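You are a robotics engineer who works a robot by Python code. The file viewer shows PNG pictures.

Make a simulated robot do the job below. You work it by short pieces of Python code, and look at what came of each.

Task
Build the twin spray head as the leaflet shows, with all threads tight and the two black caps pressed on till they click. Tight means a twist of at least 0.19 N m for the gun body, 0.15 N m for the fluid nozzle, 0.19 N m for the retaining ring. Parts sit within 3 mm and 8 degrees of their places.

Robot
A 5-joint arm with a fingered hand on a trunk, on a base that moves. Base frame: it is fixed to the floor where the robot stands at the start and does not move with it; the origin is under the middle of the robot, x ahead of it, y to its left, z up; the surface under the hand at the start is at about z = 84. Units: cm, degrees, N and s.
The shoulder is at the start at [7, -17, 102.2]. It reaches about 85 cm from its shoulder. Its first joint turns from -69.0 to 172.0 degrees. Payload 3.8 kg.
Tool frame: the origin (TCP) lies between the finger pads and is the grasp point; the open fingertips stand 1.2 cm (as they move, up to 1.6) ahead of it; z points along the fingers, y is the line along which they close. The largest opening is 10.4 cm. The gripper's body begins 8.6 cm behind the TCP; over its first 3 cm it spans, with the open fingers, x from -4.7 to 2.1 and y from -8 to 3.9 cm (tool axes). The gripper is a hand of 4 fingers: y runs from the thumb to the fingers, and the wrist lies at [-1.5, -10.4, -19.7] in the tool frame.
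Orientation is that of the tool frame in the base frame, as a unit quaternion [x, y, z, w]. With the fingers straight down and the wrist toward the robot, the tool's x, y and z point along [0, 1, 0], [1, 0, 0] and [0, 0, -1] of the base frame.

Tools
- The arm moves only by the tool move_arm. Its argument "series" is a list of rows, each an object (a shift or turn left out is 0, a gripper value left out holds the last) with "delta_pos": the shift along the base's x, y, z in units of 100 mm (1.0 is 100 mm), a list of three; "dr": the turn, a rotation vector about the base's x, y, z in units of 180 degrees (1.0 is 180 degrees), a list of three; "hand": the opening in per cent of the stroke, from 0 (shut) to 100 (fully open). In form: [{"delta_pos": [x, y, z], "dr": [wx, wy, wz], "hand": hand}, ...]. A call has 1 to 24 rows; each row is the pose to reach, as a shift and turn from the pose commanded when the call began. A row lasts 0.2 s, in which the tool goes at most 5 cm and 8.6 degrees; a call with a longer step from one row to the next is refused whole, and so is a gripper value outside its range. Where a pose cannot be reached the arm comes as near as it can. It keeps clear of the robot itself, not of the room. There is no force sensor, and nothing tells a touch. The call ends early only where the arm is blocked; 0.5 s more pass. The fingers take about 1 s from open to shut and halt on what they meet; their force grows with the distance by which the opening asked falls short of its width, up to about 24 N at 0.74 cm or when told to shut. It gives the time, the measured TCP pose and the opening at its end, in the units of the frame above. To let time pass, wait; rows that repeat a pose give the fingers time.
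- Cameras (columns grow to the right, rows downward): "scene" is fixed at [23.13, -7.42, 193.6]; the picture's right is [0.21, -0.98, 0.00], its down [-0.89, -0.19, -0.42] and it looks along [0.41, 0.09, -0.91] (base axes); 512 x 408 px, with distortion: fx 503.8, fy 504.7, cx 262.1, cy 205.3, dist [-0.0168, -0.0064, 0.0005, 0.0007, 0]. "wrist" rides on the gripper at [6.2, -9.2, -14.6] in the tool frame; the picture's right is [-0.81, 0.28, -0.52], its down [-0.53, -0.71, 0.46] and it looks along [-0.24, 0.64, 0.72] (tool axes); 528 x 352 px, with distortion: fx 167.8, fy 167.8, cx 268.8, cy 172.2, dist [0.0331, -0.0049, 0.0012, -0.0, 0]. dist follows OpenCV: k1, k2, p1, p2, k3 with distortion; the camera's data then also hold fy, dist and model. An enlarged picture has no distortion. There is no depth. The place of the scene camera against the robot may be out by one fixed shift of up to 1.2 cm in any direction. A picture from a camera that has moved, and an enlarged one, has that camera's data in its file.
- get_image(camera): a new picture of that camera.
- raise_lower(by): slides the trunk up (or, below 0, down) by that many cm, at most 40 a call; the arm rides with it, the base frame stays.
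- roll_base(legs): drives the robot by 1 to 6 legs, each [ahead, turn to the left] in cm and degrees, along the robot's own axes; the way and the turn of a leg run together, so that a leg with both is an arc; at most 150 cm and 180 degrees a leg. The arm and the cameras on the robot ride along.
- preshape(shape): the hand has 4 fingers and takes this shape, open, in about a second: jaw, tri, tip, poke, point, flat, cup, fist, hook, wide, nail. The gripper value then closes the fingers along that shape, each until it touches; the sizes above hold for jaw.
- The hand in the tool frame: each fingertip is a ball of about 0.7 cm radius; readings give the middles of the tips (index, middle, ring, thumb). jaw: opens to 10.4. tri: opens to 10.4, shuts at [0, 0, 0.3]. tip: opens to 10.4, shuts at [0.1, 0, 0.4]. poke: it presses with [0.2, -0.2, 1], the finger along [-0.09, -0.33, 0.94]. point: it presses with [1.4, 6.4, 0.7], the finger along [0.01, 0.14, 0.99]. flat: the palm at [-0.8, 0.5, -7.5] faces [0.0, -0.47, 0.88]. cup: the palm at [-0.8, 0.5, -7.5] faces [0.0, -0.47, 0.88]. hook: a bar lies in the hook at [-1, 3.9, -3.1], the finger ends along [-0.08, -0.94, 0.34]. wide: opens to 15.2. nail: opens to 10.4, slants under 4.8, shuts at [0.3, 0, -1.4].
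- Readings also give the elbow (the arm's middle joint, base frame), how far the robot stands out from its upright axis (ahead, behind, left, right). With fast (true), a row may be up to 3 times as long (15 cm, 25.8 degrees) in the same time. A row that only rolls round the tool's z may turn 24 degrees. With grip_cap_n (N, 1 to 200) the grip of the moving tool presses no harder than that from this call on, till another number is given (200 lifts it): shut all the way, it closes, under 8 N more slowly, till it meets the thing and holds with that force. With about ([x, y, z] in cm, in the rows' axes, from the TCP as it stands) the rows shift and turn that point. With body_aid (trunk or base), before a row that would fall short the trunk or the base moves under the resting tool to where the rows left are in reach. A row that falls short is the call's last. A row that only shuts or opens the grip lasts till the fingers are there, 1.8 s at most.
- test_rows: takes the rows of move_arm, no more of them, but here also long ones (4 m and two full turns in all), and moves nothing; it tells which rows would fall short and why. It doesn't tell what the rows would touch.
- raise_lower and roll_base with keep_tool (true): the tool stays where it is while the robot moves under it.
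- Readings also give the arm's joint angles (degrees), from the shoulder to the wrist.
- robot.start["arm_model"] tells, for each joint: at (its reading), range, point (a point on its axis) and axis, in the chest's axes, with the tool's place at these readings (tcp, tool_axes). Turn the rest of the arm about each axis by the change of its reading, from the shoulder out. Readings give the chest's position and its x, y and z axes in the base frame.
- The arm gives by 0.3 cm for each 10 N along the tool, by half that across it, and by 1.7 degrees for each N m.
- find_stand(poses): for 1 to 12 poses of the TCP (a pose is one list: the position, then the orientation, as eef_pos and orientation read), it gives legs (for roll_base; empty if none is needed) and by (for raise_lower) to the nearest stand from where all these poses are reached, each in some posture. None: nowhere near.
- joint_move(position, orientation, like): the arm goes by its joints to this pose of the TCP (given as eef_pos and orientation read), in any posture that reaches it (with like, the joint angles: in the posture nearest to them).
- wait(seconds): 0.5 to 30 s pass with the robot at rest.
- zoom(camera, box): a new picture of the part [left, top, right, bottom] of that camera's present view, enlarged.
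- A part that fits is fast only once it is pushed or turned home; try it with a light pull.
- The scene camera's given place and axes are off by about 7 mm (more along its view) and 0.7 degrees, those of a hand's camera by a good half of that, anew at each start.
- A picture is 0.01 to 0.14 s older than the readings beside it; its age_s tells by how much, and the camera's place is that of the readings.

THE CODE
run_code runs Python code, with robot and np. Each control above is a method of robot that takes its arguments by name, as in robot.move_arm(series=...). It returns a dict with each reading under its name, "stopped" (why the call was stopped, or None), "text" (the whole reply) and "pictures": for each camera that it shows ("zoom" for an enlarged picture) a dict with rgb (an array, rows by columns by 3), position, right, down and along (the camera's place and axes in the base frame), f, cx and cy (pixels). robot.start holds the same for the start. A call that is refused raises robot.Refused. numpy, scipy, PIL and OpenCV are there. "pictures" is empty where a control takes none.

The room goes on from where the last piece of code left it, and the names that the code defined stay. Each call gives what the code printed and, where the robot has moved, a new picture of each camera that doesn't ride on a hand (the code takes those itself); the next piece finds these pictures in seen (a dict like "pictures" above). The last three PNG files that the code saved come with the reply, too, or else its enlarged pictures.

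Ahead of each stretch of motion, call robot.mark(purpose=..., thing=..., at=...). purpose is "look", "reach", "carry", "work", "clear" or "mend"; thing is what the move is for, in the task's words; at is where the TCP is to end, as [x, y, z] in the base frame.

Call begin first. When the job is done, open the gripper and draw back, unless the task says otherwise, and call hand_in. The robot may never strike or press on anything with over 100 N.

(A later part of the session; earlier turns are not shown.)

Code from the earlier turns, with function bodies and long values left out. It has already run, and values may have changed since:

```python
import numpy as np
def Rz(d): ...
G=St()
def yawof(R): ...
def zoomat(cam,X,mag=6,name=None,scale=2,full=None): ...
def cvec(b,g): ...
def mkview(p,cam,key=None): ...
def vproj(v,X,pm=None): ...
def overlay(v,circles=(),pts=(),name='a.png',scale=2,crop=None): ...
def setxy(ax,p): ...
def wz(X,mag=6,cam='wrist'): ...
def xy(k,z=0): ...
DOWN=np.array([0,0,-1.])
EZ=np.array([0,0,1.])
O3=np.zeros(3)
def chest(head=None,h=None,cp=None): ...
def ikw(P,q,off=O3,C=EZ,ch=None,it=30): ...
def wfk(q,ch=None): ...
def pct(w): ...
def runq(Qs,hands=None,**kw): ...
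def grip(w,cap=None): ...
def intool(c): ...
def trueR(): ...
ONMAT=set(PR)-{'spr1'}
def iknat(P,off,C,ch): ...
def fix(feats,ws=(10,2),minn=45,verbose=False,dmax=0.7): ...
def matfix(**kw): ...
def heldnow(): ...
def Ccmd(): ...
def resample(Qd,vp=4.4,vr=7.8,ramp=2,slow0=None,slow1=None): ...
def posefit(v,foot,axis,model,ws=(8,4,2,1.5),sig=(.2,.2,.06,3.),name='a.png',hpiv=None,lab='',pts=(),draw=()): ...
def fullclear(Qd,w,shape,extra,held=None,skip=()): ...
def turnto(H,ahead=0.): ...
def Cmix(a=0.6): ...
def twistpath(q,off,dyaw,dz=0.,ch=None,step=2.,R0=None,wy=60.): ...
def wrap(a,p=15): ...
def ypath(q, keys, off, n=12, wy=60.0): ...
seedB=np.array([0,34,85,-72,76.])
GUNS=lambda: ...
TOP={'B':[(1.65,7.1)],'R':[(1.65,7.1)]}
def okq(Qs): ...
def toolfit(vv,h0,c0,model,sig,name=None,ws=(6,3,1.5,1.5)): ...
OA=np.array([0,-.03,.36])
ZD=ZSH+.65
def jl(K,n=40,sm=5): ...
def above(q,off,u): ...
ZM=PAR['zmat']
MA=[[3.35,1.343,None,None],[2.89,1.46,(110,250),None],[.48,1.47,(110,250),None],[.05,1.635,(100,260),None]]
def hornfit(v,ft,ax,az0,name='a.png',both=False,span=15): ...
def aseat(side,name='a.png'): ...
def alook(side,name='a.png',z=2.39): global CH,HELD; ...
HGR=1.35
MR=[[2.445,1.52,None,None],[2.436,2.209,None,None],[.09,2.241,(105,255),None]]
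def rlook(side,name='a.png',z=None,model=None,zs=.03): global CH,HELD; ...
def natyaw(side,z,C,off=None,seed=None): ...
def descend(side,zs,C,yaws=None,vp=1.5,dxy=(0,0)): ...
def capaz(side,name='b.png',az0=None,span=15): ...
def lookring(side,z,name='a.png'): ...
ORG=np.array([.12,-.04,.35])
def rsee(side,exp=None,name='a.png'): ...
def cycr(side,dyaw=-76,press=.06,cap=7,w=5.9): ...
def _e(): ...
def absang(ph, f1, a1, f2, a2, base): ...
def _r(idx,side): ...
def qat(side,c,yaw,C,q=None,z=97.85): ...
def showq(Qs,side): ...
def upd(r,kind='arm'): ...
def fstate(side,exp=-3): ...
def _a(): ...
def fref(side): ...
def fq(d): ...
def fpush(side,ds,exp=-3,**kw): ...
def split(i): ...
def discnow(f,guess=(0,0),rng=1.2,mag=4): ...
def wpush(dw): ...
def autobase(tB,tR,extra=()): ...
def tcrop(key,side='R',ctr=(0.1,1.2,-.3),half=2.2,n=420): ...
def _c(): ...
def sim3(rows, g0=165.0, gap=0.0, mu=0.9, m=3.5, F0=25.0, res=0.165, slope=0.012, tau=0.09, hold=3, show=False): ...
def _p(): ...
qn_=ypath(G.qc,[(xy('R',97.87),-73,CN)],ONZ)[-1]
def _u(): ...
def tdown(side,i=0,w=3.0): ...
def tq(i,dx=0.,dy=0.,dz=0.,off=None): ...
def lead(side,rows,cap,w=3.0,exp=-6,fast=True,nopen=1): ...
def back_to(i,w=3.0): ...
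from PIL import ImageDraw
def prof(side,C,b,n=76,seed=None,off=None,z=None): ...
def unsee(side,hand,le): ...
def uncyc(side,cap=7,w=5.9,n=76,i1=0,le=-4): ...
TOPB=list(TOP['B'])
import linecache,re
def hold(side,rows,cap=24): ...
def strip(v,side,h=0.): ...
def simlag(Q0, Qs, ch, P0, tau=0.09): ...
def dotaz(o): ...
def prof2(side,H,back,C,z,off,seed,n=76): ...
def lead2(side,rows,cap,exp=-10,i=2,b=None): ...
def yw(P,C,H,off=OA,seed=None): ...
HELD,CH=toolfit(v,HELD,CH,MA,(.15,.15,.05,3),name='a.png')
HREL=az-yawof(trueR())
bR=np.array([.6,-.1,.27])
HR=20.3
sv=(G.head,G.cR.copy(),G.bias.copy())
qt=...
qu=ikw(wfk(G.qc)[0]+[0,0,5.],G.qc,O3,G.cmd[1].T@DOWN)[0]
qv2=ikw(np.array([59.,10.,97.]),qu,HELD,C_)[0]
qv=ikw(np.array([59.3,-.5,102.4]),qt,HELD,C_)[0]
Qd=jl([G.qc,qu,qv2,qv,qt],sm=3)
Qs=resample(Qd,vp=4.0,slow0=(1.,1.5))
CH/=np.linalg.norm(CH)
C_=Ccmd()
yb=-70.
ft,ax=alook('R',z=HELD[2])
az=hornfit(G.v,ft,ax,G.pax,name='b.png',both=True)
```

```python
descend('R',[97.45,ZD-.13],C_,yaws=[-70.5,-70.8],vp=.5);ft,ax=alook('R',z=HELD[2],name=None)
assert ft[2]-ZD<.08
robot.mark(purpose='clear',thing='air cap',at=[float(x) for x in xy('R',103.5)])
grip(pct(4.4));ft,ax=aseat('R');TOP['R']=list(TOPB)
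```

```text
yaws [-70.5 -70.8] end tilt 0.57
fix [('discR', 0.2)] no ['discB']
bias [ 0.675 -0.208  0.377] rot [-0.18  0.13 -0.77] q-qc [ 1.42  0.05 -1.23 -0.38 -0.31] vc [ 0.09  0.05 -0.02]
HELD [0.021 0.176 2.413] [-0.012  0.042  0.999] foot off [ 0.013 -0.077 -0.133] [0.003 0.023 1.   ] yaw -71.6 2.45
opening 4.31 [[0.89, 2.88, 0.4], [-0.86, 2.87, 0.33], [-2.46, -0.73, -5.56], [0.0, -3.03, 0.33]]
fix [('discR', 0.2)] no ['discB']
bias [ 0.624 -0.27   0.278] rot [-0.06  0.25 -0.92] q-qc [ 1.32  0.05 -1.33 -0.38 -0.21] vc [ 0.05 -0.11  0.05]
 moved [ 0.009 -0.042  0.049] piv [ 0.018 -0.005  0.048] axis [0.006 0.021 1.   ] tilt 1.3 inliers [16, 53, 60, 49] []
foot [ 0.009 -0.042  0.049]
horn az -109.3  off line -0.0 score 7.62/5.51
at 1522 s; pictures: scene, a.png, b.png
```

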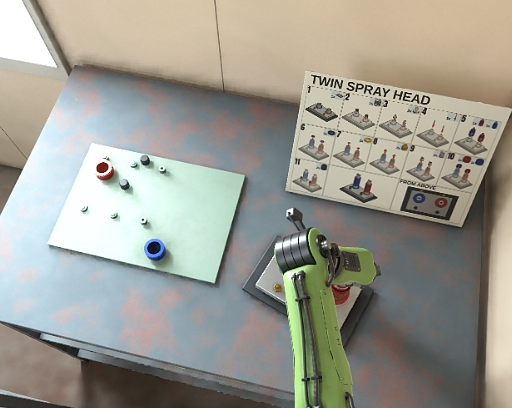

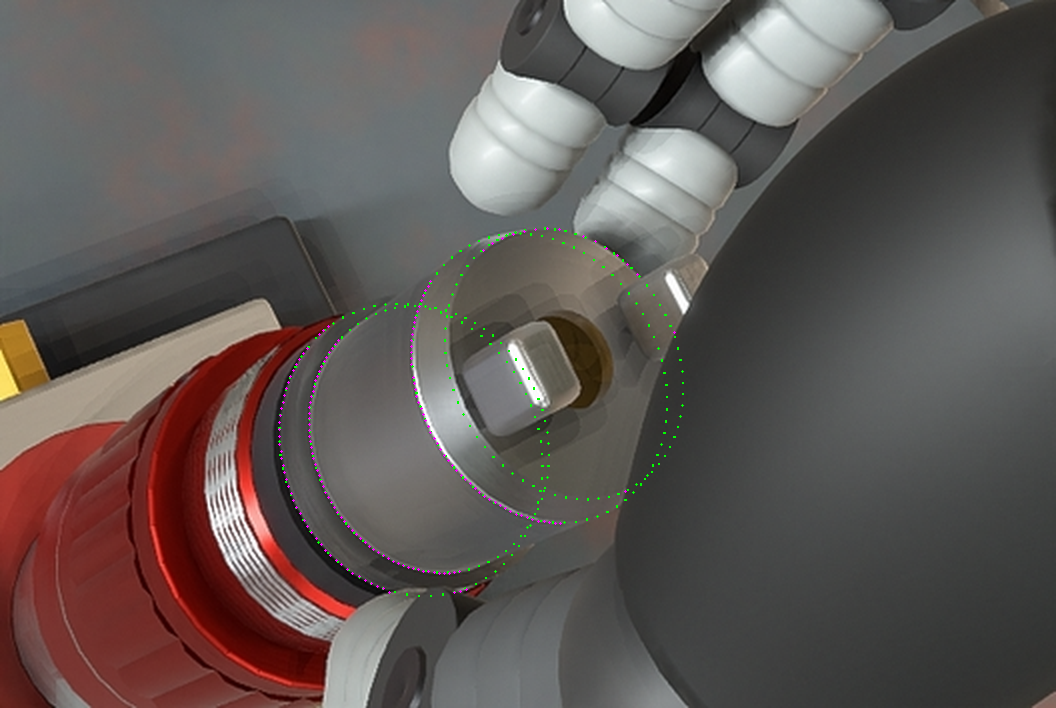

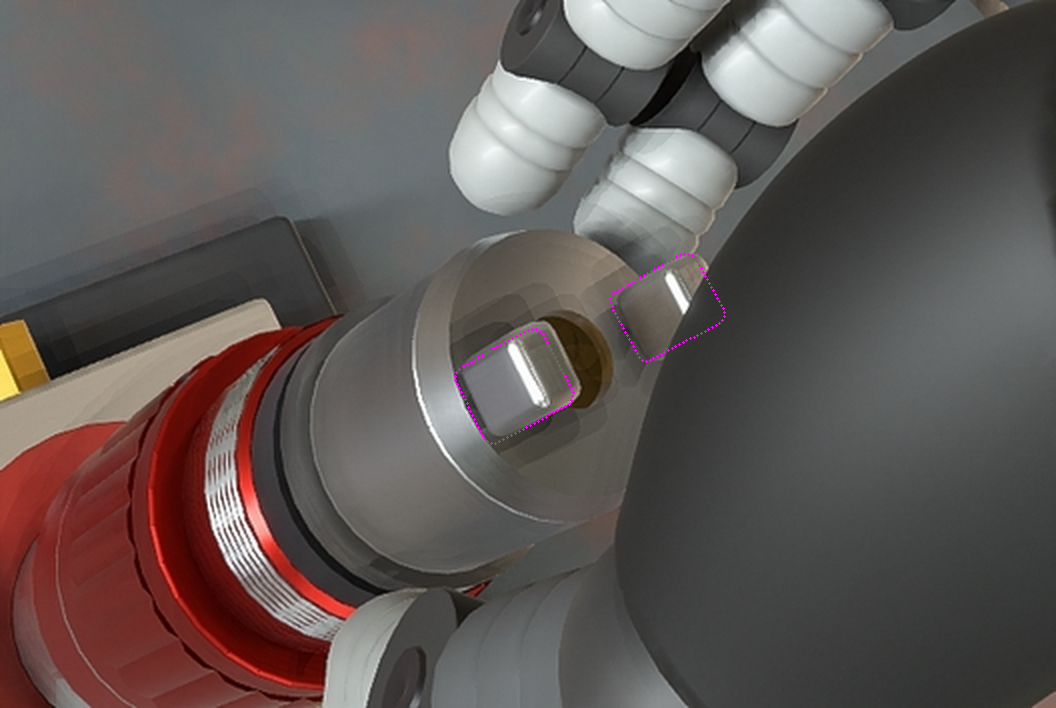

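```python
qu=above(G.qc,OA,4.4);Qs=resample(jl([G.qc,above(G.qc,OA,2.2),qu],sm=1.5),vp=2.,ramp=1);runq(Qs,[None]*2+[pct(5.9)]*(len(Qs)-2))
robot.mark(purpose='reach',thing='blue retaining ring',at=[float(x) for x in xy('ringB',ZM+1.7)])
turnto(28.7);G.freeze=True;fix(['discB','discR'])
for side,nm in(('B','a.png'),('R','b.png')):
    f0=xy(side,ZD-.08);v=wz(f0+[0,0,3],6);ft,ax=posefit(v,f0,EZ,MA,sig=(.05,.05,.1,.5),name=None);hornfit(v,ft,ax,G.pax,name=nm,both=True)
```

```text
base [ -0.11  15.96 148.28] 28.59 t 1523.9 q-qc [ 1.13  0.05 -0.8  -0.64 -0.25]
fix [('discB', 0.3)] no ['discR']
bias [ 0.388 -0.109  0.376] rot [-0.14  0.15 -0.7 ] q-qc [ 1.13  0.05 -0.8  -0.64 -0.25] vc [ 0.01 -0.04 -0.  ]
 moved [0.    0.125 0.032] piv [0.008 0.151 0.031] axis [0.004 0.015 1.   ] tilt 0.9 inliers [22, 47, 60, 52] []
horn az -106.3  off line 3.0 score 7.57/5.56
Traceback (most recent call last):
  File "code505", line 5, in <module>
    f0=xy(side,ZD-.08);v=wz(f0+[0,0,3],6);ft,ax=posefit(v,f0,EZ,MA,sig=(.05,.05,.1,.5),name=None);hornfit(v,ft,ax,G.pax,name=nm,both=True)
                                                ~~~~~~~^^^^^^^^^^^^^^^^^^^^^^^^^^^^^^^^^^^^^^^^^^
  File "code83", line 19, in posefit
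    x=least_squares(lambda x:np.r_[(lambda r:np.sign(r)*np.sqrt(np.log1p((r/fs)**2)))(f(x))*0.5,fp(x),x/S],x,x_scale=[.1,.1,.1,3,3]).x
      ~~~~~~~~~~~~~^^^^^^^^^^^^^^^^^^^^^^^^^^^^^^^^^^^^^^^^^^^^^^^^^^^^^^^^^^^^^^^^^^^^^^^^^^^^^^^^^^^^^^^^^^^^^^^^^^^^^^^^^^^^^^^^^
  File "code83", line 19, in <lambda>
    x=least_squares(lambda x:np.r_[(lambda r:np.sign(r)*np.sqrt(np.log1p((r/fs)**2)))(f(x))*0.5,fp(x),x/S],x,x_scale=[.1,.1,.1,3,3]).x
                                                                                      ~^^^
  File "code83", line 17, in f
    v2=pview(v,*pose(x));return np.concatenate([cres(v2,e,np.array([0,0,m[0]]),m[1]) for e,m in zip(E,model) if len(e)>2])
                                ~~~~~~~~~~~~~~^^^^^^^^^^^^^^^^^^^^^^^^^^^^^^^^^^^^^^^^^^^^^^^^^^^^^^^^^^^^^^^^^^^^^^^^^^^^
ValueError: need at least one array to concatenate
at 1524 s; pictures: scene, a.png
```

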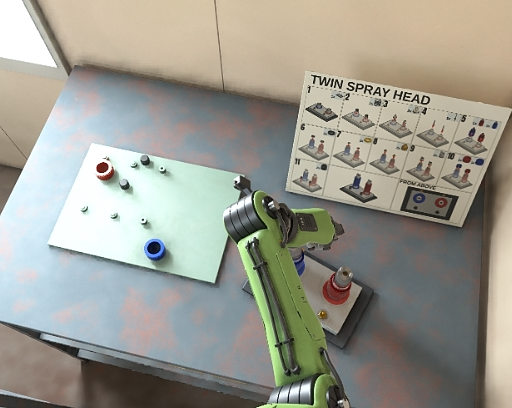

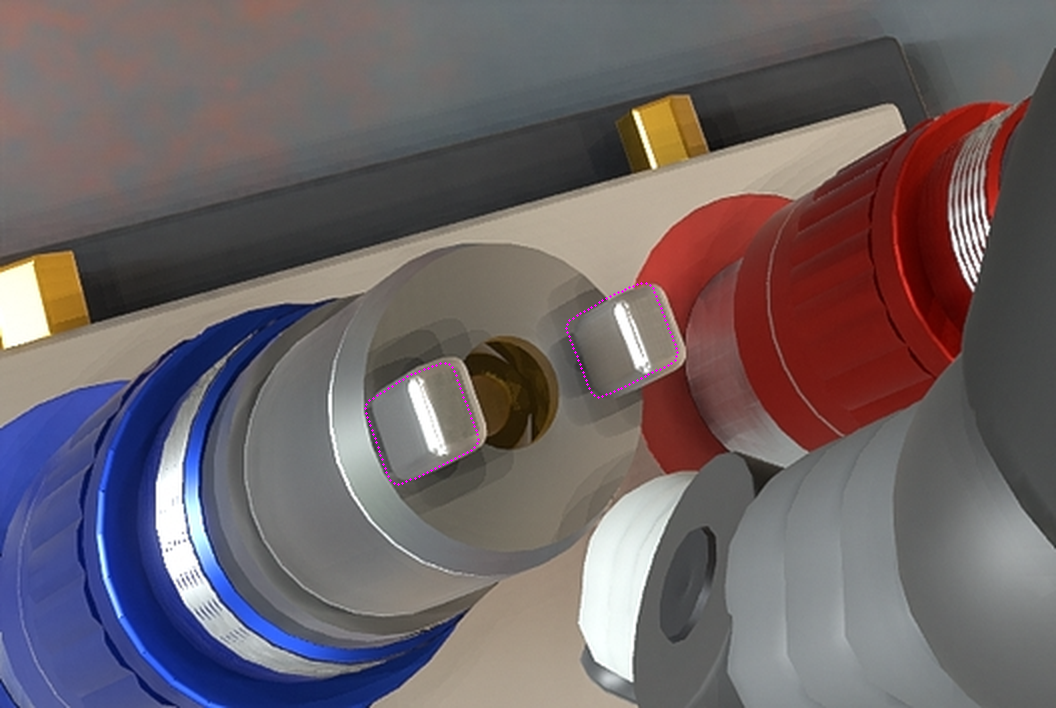

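```python
CR=cvec(2.5,0);bm=np.array([.6,.05,.22]);Pg=xy('ringB',ZM+HGR+.03);qg=iknat(Pg-bm,ORG,CR,chest());print(qg)
qv=ikw(np.array([59.3,-1.,103.3]),G.qc,O3,EZ)[0];qv2=ikw(np.array([58.,14.,97.5]),qg,O3,EZ)[0]
qa=ikw(Pg-bm+[0,0,4.5],qg,ORG,CR)[0];qb=ikw(Pg-bm+[0,0,2.2],qg,ORG,CR)[0]
Qd=jl([G.qc,qv,qv2,qa,qb],sm=3);print(fullclear(Qd,5.9,'tri',GUNS()))
Qs=resample(Qd,vp=4.2,slow1=(2.,1.7));print(len(Qs),okq(Qs)['text'][:30])
runq(Qs);matfix()
f0=xy('ringB',ZM);v=wz(f0+[0,0,1.3],4.2);ft,ax=posefit(v,f0,EZ,MR,name='a.png',sig=(.25,.25,.03,.5));print(ft,intool(ft+[0,0,HGR+2.2]),G.bias)
```

```text
[ 14.052   3.51   61.827 -41.554   6.031]
{'ringB': (0.49, 0.99), 'gunB': (0.97, 0.12), 'table': (3.03, 0.99), 'holder': (3.49, 0.99)}
15 every row is in reach
fingerti
fix [('ringRI', 0.2), ('cap1C', 0.4)] no []
bias [0.506 0.116 0.235] rot [ 0.1  -0.   -0.44] q-qc [ 0.62  0.13 -0.58  0.04  0.35] vc [0.   0.04 0.04]
 moved [-0.019  0.013  0.012] piv [-0.018  0.011  0.012] axis [ 0.001 -0.001  1.   ] tilt 0.1 inliers [54, 58, 44] []
[57.591 25.092 84.715] [0.043 0.009 0.38 ] [0.506 0.116 0.235]
at 1527 s; pictures: scene, a.png
```

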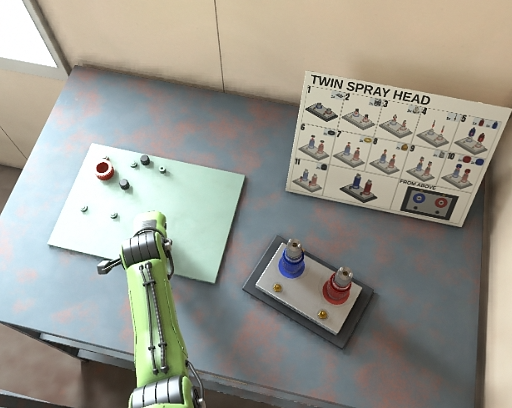

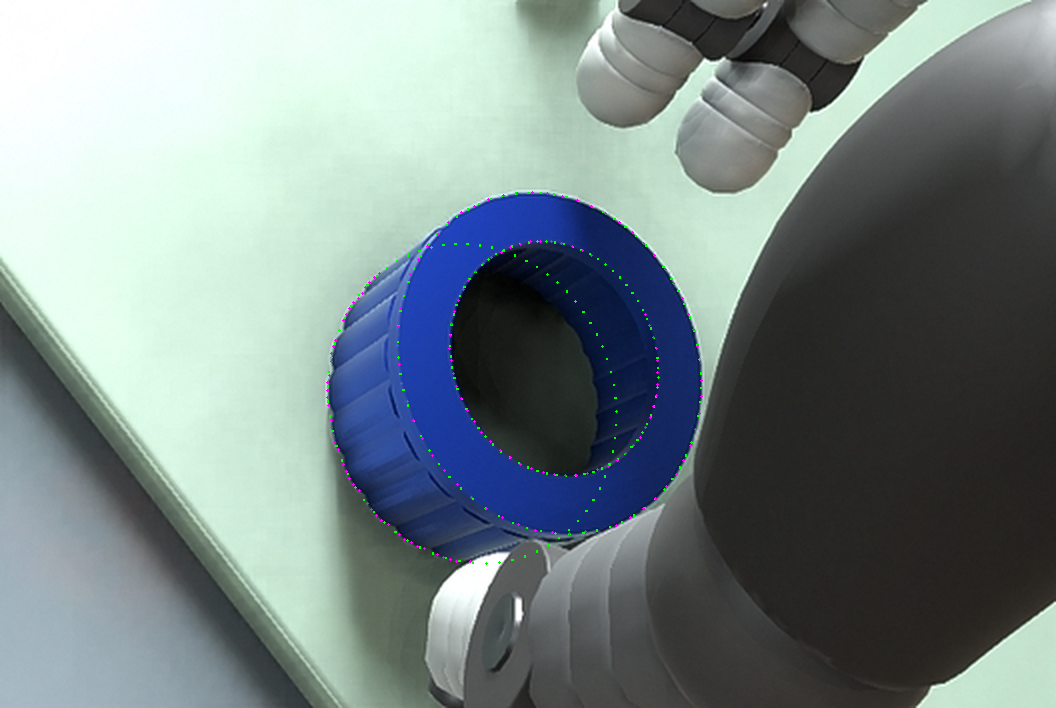

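```python
vs=mkview(zoomat('scene',(xy('B',100)+xy('R',100))/2,6),'scene')
im=overlay(vs,[(xy(s_,ZD+3.27),1.25) for s_ in 'BR'],[],name=None);d=ImageDraw.Draw(im)
u=np.array([np.cos(np.radians(G.pax)),np.sin(np.radians(G.pax)),0]);a_,b_=[(vproj(vs,(xy(s_,101.15)+u*k_)[None])[0]+.5)*2 for s_,k_ in(('B',-2.5),('R',2.5))];d.line([*a_,*b_],fill=(255,0,255),width=1);im.save('b.png')
setxy('ringB',ft);Pg=xy('ringB',ZM+HGR+.03)
qg=ikw(Pg-G.bias,qg,ORG,CR)[0];Qd=jl([G.qc,ikw(Pg-G.bias+[0,0,1.3],qg,ORG,CR)[0],qg],sm=1.5);runq(resample(Qd,vp=1.5,ramp=1));matfix();print(intool(Pg))
assert np.linalg.norm(intool(Pg)[:2]-ORG[:2])<.25
grip(0,7);robot.mark(purpose='carry',thing='blue retaining ring',at=[float(x) for x in xy('B',97.2)])
matfix();HELD=intool(xy('ringB',ZM));CH=trueR().T@DOWN;ft,ax=heldnow();v=wz(ft+ax*1.6,4.2);HELD,CH=toolfit(v,HELD,CH,MR,(.2,.2,.05,2),name='a.png',ws=(10,5,2,1.5));print(HELD,CH,heldnow())
```

```text
fix [('ringRI', 0.2), ('cap1C', 0.4)] no []
bias [0.336 0.031 0.404] rot [-0.03  0.09 -0.57] q-qc [ 0.45  0.22  0.05 -0.52  0.46] vc [ 0.1  -0.02 -0.01]
[0.133 0.157 0.511]
opening 3.92 [[0.89, 2.59, 0.37], [-0.95, 2.65, 0.39], [-2.56, -0.64, -6.28], [-0.04, -2.75, 0.31]]
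fix [('ringRI', 0.2), ('cap1C', 0.5)] no []
bias [0.315 0.093 0.344] rot [ 0.04  0.12 -0.66] q-qc [ 0.55  0.12 -0.25 -0.32  0.46] vc [ 0.08 -0.03  0.07]
[0.098 0.087 1.773] [-0.003  0.038  0.999] (array([57.465, 25.075, 84.764]), array([0.006, 0.004, 1.   ]))
at 1531 s; pictures: scene, b.png, a.png
```

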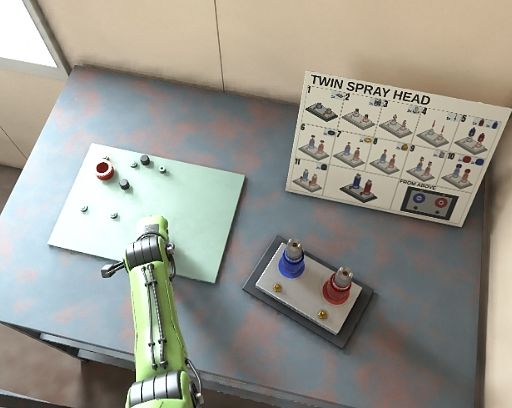

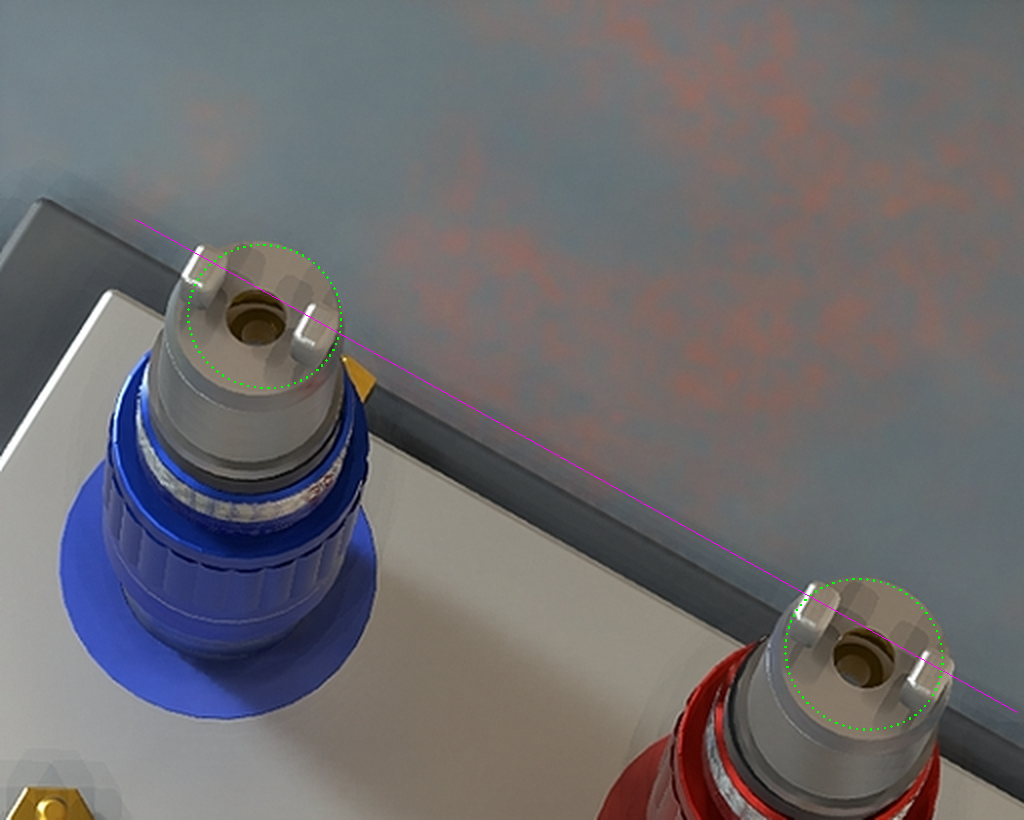

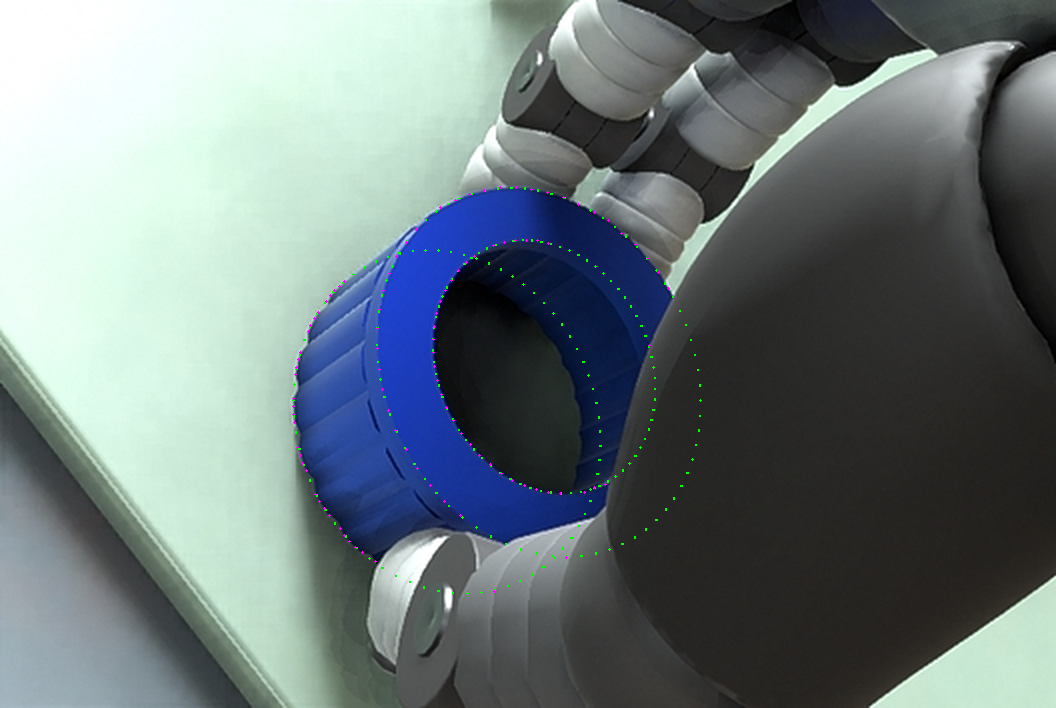

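```python
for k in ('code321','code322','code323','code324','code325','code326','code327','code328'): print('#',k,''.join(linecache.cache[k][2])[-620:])
ONMAT.discard('ringB');C_=Ccmd();bB=np.array([.45,-.1,.33])
qt=ikw(xy('B',102.3)-bB,seedB+[6,0,0,-15,10],HELD,C_)[0];print(qt.round(),yawof(wfk(qt)[1]))
qu=ikw(wfk(G.qc)[0]+[0,0,4.],G.qc,O3,G.cmd[1].T@DOWN)[0];qv2=ikw(np.array([58.,14.,97.]),qu,HELD,C_)[0];qv=ikw(np.array([59.,-.3,102.5]),qt,HELD,C_)[0]
Qd=jl([G.qc,qu,qv2,qv,qt],sm=3);print(fullclear(Qd,3.9,'tri',GUNS(),held=[(.4,.5),(1.9,2.3)]))
Qs=resample(Qd,vp=4.2,slow0=(1.,1.5));print(len(Qs),okq(Qs)['text'][:30])
for q in Qs[-8:]: p,R=wfk(q);print((p+R@HELD+bB-xy('B',0)).round(2),round(yawof(R)),end=' ')
runq(Qs);ft,ax=rlook('B')
```

```text
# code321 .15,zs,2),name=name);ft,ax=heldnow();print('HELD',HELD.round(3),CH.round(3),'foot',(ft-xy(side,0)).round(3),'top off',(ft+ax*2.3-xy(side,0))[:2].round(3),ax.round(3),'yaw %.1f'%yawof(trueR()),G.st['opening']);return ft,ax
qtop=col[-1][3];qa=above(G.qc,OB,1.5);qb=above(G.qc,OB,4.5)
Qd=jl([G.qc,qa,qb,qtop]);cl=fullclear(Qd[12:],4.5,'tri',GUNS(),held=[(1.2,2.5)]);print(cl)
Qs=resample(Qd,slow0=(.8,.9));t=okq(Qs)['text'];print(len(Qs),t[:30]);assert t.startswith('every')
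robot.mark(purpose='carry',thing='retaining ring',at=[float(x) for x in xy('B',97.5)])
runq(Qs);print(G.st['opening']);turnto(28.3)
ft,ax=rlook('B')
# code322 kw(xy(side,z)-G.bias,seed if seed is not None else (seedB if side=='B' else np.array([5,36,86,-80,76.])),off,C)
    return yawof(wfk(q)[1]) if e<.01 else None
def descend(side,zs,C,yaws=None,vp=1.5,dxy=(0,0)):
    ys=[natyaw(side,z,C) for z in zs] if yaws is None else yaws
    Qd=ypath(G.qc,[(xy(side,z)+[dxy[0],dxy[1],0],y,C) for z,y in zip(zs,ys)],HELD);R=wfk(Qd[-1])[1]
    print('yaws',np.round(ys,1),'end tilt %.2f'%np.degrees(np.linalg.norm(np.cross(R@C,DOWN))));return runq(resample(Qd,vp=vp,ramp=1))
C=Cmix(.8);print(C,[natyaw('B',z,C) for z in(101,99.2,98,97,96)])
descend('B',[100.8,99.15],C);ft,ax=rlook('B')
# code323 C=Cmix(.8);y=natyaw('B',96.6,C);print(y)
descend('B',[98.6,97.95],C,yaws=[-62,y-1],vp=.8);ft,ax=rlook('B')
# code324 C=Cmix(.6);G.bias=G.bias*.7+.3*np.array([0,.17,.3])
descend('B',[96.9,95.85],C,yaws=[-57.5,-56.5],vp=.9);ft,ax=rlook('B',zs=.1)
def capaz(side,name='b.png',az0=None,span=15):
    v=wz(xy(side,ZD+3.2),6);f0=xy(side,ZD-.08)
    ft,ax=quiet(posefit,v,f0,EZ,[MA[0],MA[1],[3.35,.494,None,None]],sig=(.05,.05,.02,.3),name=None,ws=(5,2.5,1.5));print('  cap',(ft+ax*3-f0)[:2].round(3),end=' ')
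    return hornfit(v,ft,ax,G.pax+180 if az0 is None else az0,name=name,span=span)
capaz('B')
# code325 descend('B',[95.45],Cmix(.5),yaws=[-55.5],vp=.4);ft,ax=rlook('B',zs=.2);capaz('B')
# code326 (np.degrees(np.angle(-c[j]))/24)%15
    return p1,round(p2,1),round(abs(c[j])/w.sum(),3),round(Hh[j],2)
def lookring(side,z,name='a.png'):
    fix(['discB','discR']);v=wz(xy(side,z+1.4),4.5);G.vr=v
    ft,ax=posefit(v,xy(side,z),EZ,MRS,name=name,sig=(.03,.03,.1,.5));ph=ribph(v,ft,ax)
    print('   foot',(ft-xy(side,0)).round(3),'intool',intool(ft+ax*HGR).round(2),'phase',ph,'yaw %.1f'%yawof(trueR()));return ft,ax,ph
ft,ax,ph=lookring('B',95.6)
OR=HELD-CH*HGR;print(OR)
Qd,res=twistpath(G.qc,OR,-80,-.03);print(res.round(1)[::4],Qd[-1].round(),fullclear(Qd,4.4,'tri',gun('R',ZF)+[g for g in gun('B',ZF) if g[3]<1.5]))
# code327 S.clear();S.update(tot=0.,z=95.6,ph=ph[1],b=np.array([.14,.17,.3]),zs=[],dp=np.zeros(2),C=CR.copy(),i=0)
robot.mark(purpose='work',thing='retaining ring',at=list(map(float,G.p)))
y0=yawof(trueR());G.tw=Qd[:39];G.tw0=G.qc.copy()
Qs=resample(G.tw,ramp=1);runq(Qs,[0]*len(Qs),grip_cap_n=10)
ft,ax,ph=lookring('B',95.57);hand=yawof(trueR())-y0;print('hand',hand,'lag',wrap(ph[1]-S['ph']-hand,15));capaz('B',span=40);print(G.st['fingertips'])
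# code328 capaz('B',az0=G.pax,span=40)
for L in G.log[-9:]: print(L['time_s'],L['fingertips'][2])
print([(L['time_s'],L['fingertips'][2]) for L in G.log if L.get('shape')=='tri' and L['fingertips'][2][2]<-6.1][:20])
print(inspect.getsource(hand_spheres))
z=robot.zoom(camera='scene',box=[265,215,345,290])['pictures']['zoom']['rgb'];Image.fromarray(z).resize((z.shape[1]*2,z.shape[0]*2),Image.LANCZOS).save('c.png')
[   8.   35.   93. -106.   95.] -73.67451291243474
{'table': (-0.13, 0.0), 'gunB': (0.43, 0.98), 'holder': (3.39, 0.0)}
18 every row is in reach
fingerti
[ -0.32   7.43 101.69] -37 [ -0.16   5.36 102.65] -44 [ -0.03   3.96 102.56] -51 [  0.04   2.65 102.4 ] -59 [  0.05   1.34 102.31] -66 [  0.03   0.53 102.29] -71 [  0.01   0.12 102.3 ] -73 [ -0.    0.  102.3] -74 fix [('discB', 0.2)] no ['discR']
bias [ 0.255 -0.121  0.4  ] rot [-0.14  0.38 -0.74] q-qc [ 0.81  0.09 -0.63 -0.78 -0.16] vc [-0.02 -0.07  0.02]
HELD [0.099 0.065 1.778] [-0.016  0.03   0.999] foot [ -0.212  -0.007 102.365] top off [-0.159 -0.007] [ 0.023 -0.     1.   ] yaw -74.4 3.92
at 1535 s; pictures: scene, a.png
```

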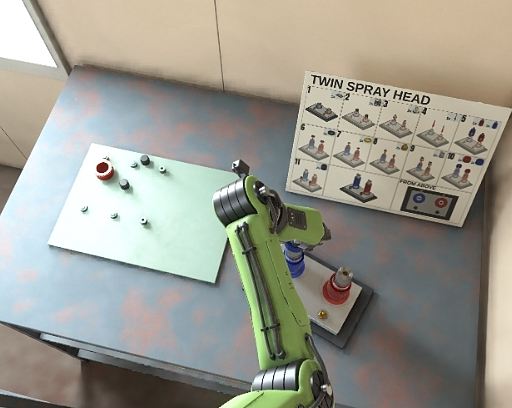

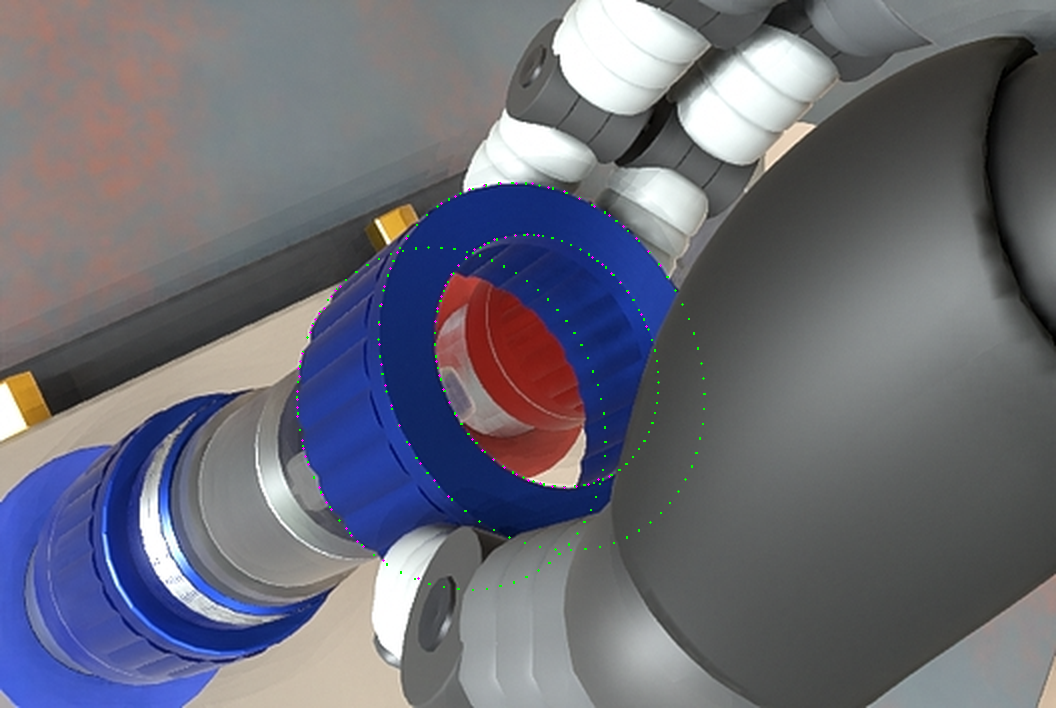

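```python
C_=Cmix(.8);G.bias=G.bias*.7+.3*np.array([.4,-.1,.33]);descend('B',[100.8,99.15],C_);ft,ax=rlook('B')
```

```text
yaws [-66.6 -60.8] end tilt 0.00
fix [('discB', 0.3)] no ['discR']
bias [0.428 0.02  0.49 ] rot [-0.06  0.18 -0.68] q-qc [ 0.99  0.02 -0.47 -0.84 -0.17] vc [ 0.08 -0.08 -0.03]
HELD [0.105 0.068 1.782] [-0.017  0.028  0.999] foot [ 0.134  0.129 99.258] top off [0.141 0.123] [ 0.003 -0.003  1.   ] yaw -61.5 3.92
at 1536 s; pictures: scene, a.png
```

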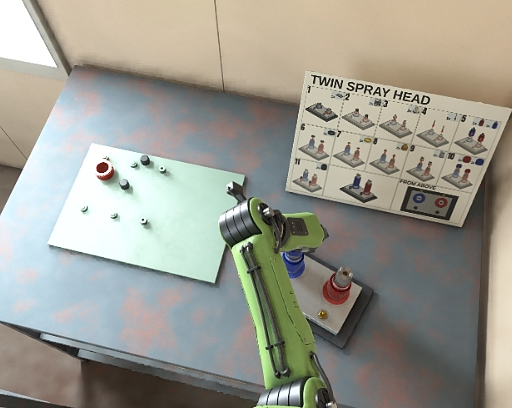

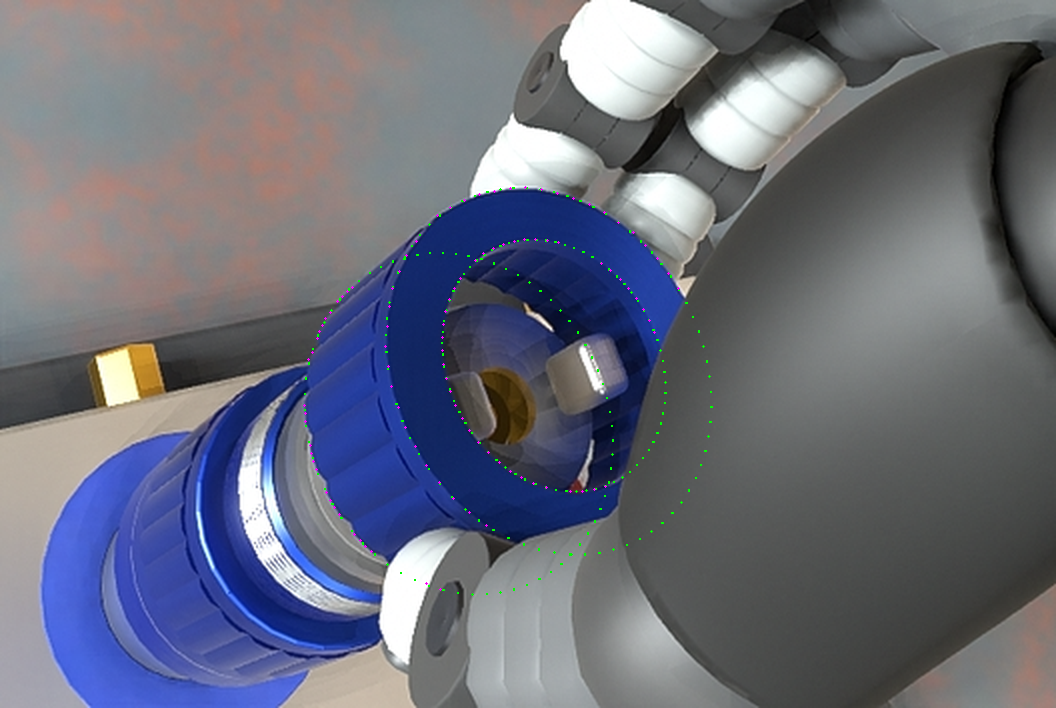

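```python
C_=Cmix(.8);y=natyaw('B',96.6,C_);print(y)
descend('B',[98.7,97.95],C_,yaws=[-60,min(y-1,-57)],vp=.7);ft,ax=rlook('B')
```

```text
-52.04081199363113
yaws [-60 -57] end tilt 0.10
fix [('discB', 0.3)] no ['discR']
bias [ 0.393 -0.062  0.41 ] rot [-0.11  0.25 -0.81] q-qc [ 1.1   0.   -0.57 -1.    0.  ] vc [-0.1   0.06 -0.05]
HELD [0.092 0.05  1.79 ] [-0.019  0.028  0.999] foot [-0.067 -0.076 97.861] top off [-0.057 -0.077] [ 0.004 -0.     1.   ] yaw -57.8 3.92
at 1538 s; pictures: scene, a.png
```

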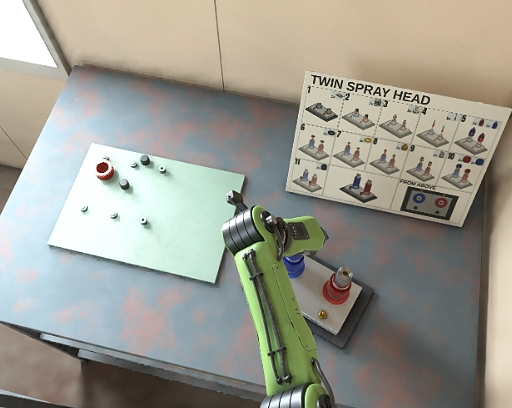

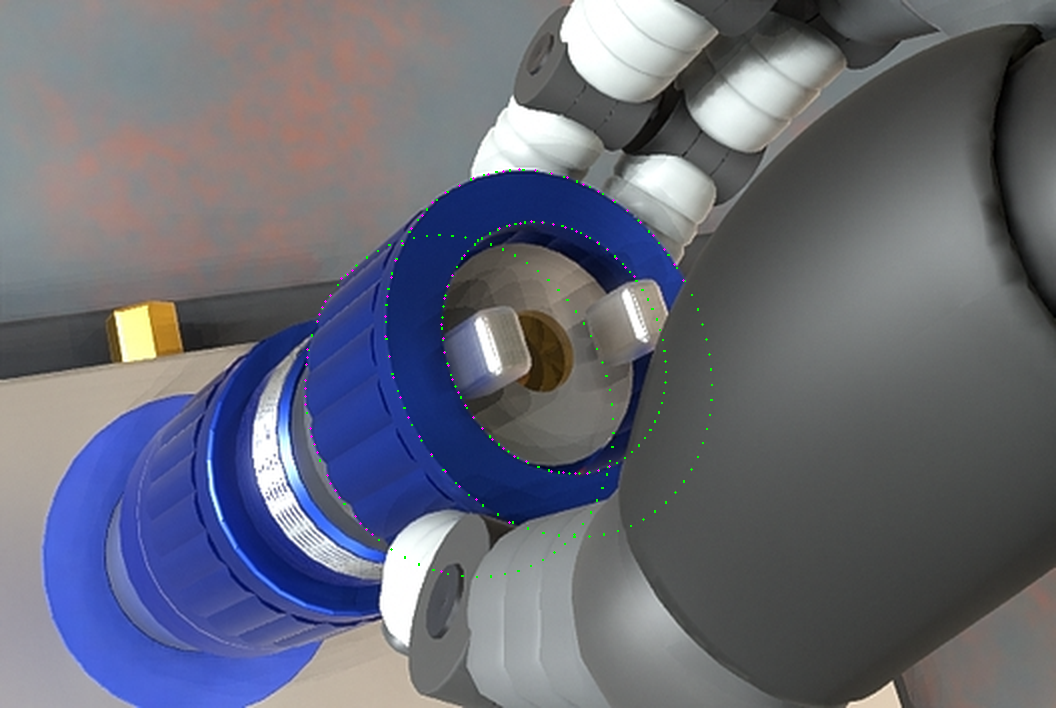

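```python
C_=Cmix(.6);descend('B',[96.9,95.85],C_,yaws=[-55.5,-54],vp=.9);ft,ax=rlook('B',zs=.1);capaz('B')
```

```text
yaws [-55.5 -54. ] end tilt 0.77
fix [('discB', 0.3)] no ['discR']
bias [ 0.391 -0.081  0.426] rot [-0.33  0.29 -0.52] q-qc [ 1.01  0.05 -0.59 -0.77 -0.47] vc [ 0.04 -0.1  -0.03]
HELD [0.149 0.028 1.806] [0.006 0.021 1.   ] foot [ 0.025  0.019 95.851] top off [ 0.005 -0.048] [-0.009 -0.029  1.   ] yaw -54.5 3.93
  cap [ 0.006 -0.019] horn az 74.7  off line 4.0 score 4.30/2.68
at 1539 s; pictures: scene, a.png, b.png
```

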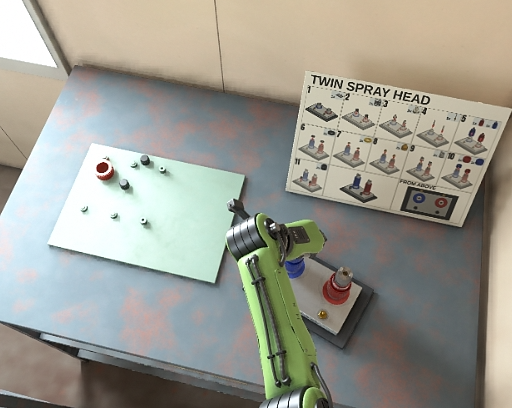

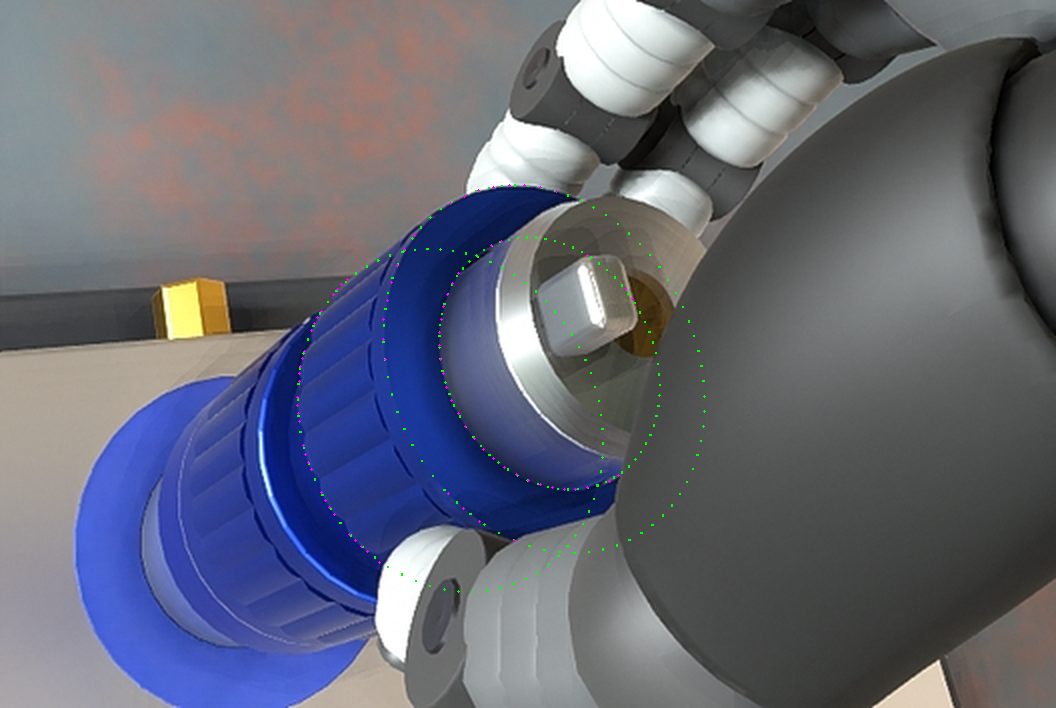

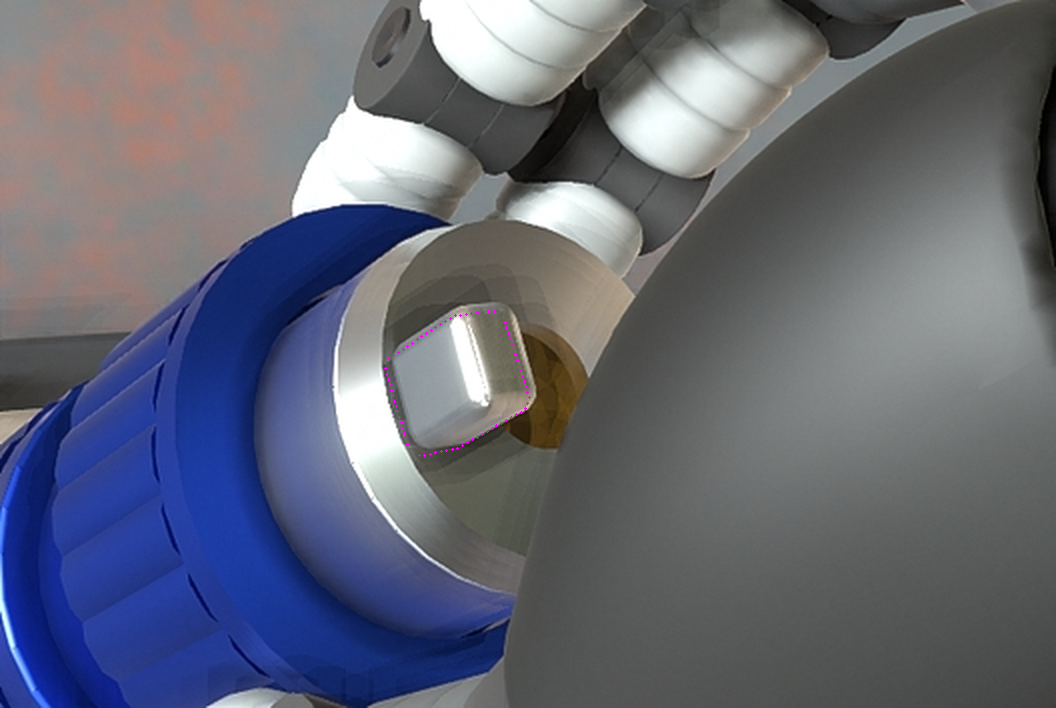

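```python
descend('B',[95.45],Cmix(.5),yaws=[-53.5],vp=.4);ft,ax=rlook('B',zs=.2)
ft,ax,ph=lookring('B',95.6);OR=HELD-CH*HGR;print(OR,G.cmd[1].T@DOWN)
Qd,res=twistpath(G.qc,OR,-76,-.03,step=1.);print(len(Qd),res.round(1)[::8],Qd[-1].round())
assert 95.5<ft[2]<95.68 and len(Qd)==77 and res.max()<3.6
S=dict(tot=0.,z=95.6,ph=ph[1],b=np.array([.36,-.06,.38]),zs=[],dp=np.zeros(2),C=cvec(2.8,.3),i=0,seed=G.qc.copy(),lag=5.,h=3.)
robot.mark(purpose='work',thing='blue retaining ring',at=list(map(float,G.p)))
y0=yawof(trueR());G.tw=Qd;G.tw0=G.qc.copy()
Qs=resample(G.tw,ramp=1);runq(Qs,[0]*len(Qs),grip_cap_n=10)
S['z']=95.57;ft,ax,ph,seen_=rsee('B');hand=yawof(trueR())-y0;lag=wrap(ph[1]-S['ph']-hand-3,15)+3;S['tot']=hand+lag;S['ph']=ph[1];print('hand',hand,'lag',lag,ft-xy('B',0),S['hn'],intool(ft+ax*HGR),G.bias,G.st['fingertips'])
```

```text
yaws [-53.5] end tilt 0.80
fix [('discB', 0.3)] no ['discR']
bias [ 0.451 -0.034  0.613] rot [-0.3   0.26 -1.05] q-qc [ 1.27  0.11 -0.67 -1.16 -0.12] vc [ 0.03 -0.06 -0.04]
HELD [ 0.126 -0.013  1.744] [-0.01   0.047  0.999] foot [ 0.014  0.051 95.699] top off [0.008 0.055] [-0.002  0.002  1.   ] yaw -54.6 3.87
fix [('discB', 0.2), ('discB', 0.2)] no ['discR']
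bias [ 0.452 -0.039  0.598] rot [-0.3   0.26 -1.05] q-qc [ 1.27  0.11 -0.67 -1.16 -0.12] vc [ 0.03 -0.06 -0.05]
 moved [0.019 0.012 0.009] piv [0.015 0.012 0.009] axis [-0.003 -0.     1.   ] tilt 0.2 inliers [50, 35, 34] []
   foot [ 0.019  0.012 95.609] intool [ 0.12 -0.04  0.47] phase ((np.float64(11.9), np.float64(0.61)), np.float64(3.9), np.float64(0.141), np.float64(2.12)) yaw -54.6
[ 0.14  -0.077  0.396] [-0.017  0.046  0.999]
77 [0.  1.3 2.2 2.9 3.2 3.1 2.7 2.  0.9 0.6] [  28.   27.   51. -109.  139.]
hand -75.4926737059267 lag 1.7926737059267026 [ 0.011  0.016 95.594] -2.0347241459717225e-05 [ 0.187 -0.009  0.403] [0.454 0.016 0.546] [[0.96, 2.51, 0.42], [-0.9, 2.56, 0.4], [-2.47, -0.41, -6.52], [-0.04, -2.75, 0.31]]
at 1542 s; pictures: scene, a.png, b.png
```

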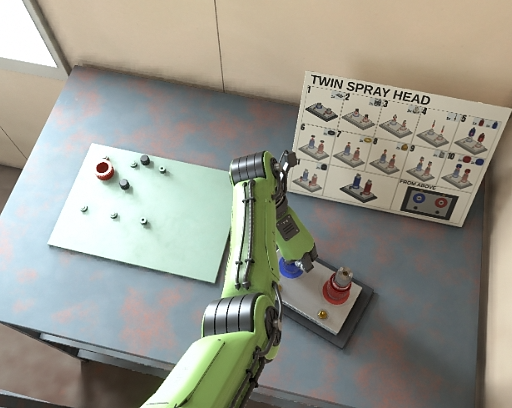

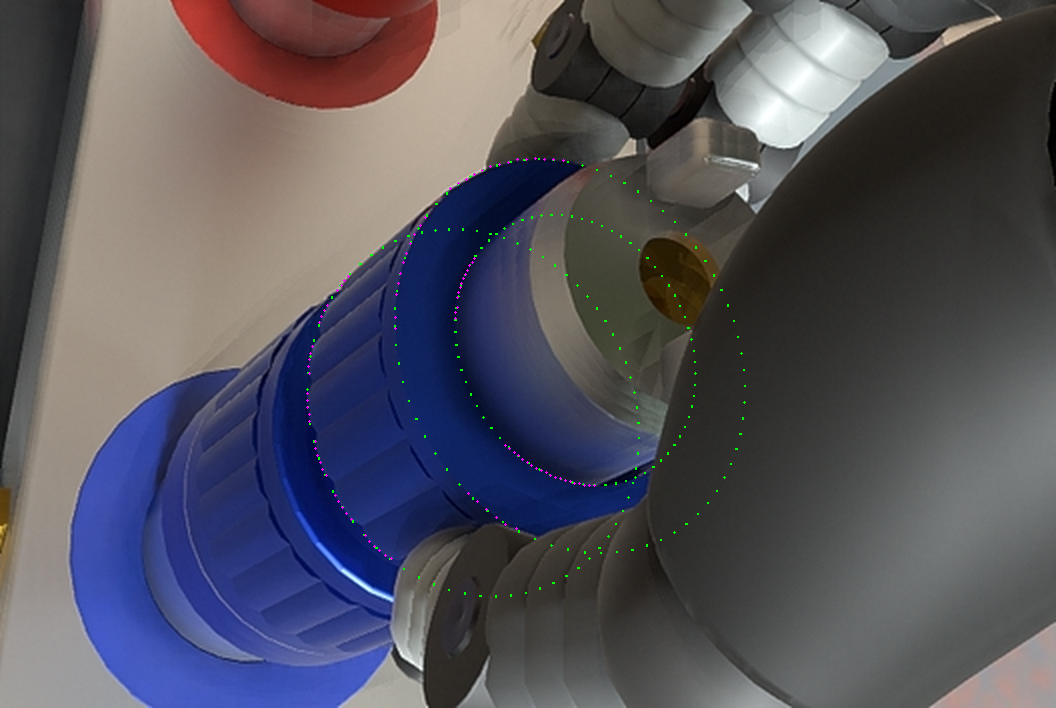

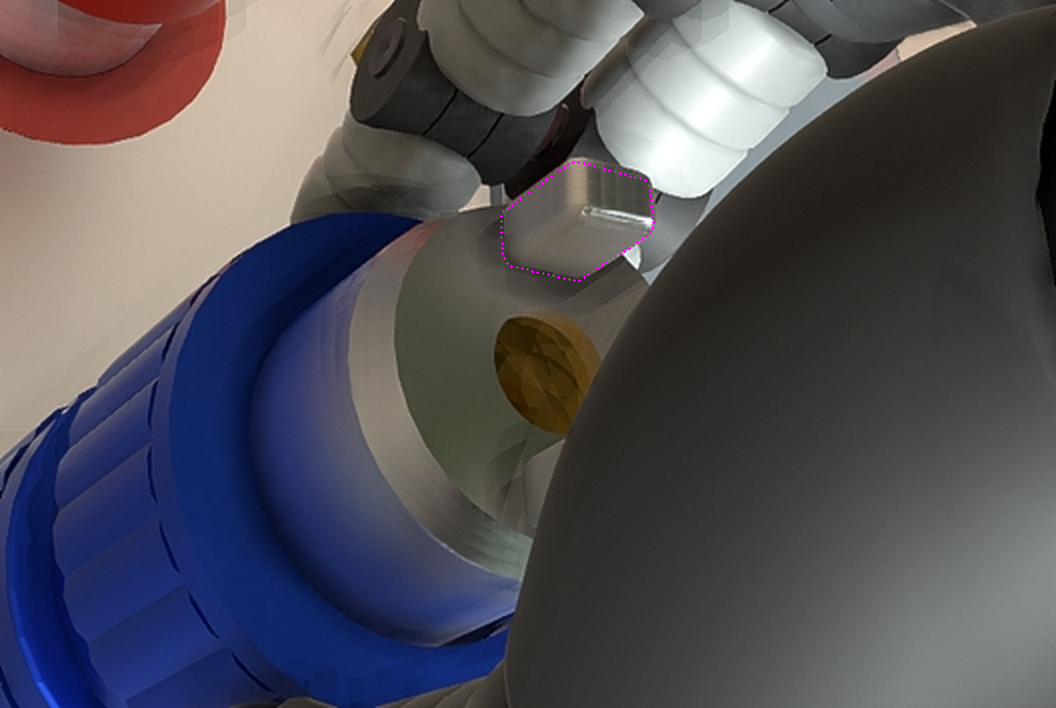

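```python
S['b']=np.array([.42,-.02,.38]);S['h']=1.;S['lag']=4.
for C in (cvec(2.8,.3),cvec(3.1,.3)): prof('B',C,S['b'])
S['C']=cvec(3.0,.3)
for k in range(3):
    if not cycr('B'): print('STOP');break
```

```text
C [0.3 2.8] yaw0 -52.7 77 [0.  1.7 2.7 3.  2.5 1.1 1. ] leanx [ 0.3 -0.1  0.   0.3  0.6  0.5  0. ] leany [2.8 4.5 5.5 5.8 5.2 3.9 1.9] [  29.   27.   49. -109.  137.]
C [0.3 3.1] yaw0 -54.4 77 [0.  1.6 2.5 2.7 2.  0.6 1.6] leanx [ 0.3 -0.   0.1  0.3  0.6  0.4 -0.2] leany [3.1 4.7 5.6 5.8 5.1 3.6 1.6] [  30.   27.   48. -109.  139.]
rows 24 hand -75.7 lag 4.6 (-0.1) tot -145 z 95.566 horn -0.5 it [ 0.14 -0.01  0.33] bias [0.45 0.03 0.44] op 3.83 thumbx -0.15 rt 2.76 yawlag -0.67 t 1549
rows 24 hand -75.7 lag 3.1 (0.1) tot -217 z 95.532 horn -0.5 it [ 0.1  -0.03  0.31] bias [ 0.45 -0.01  0.41] op 3.77 thumbx -0.15 rt 2.76 yawlag -0.79 t 1556
rows 24 hand -75.7 lag 2.4 (0.1) tot -291 z 95.497 horn -0.5 it [ 0.17 -0.07  0.23] bias [0.38 0.   0.32] op 3.84 thumbx 0.00 rt 2.77 yawlag -0.76 t 1563
at 1563 s; pictures: scene, a.png, b.png
```

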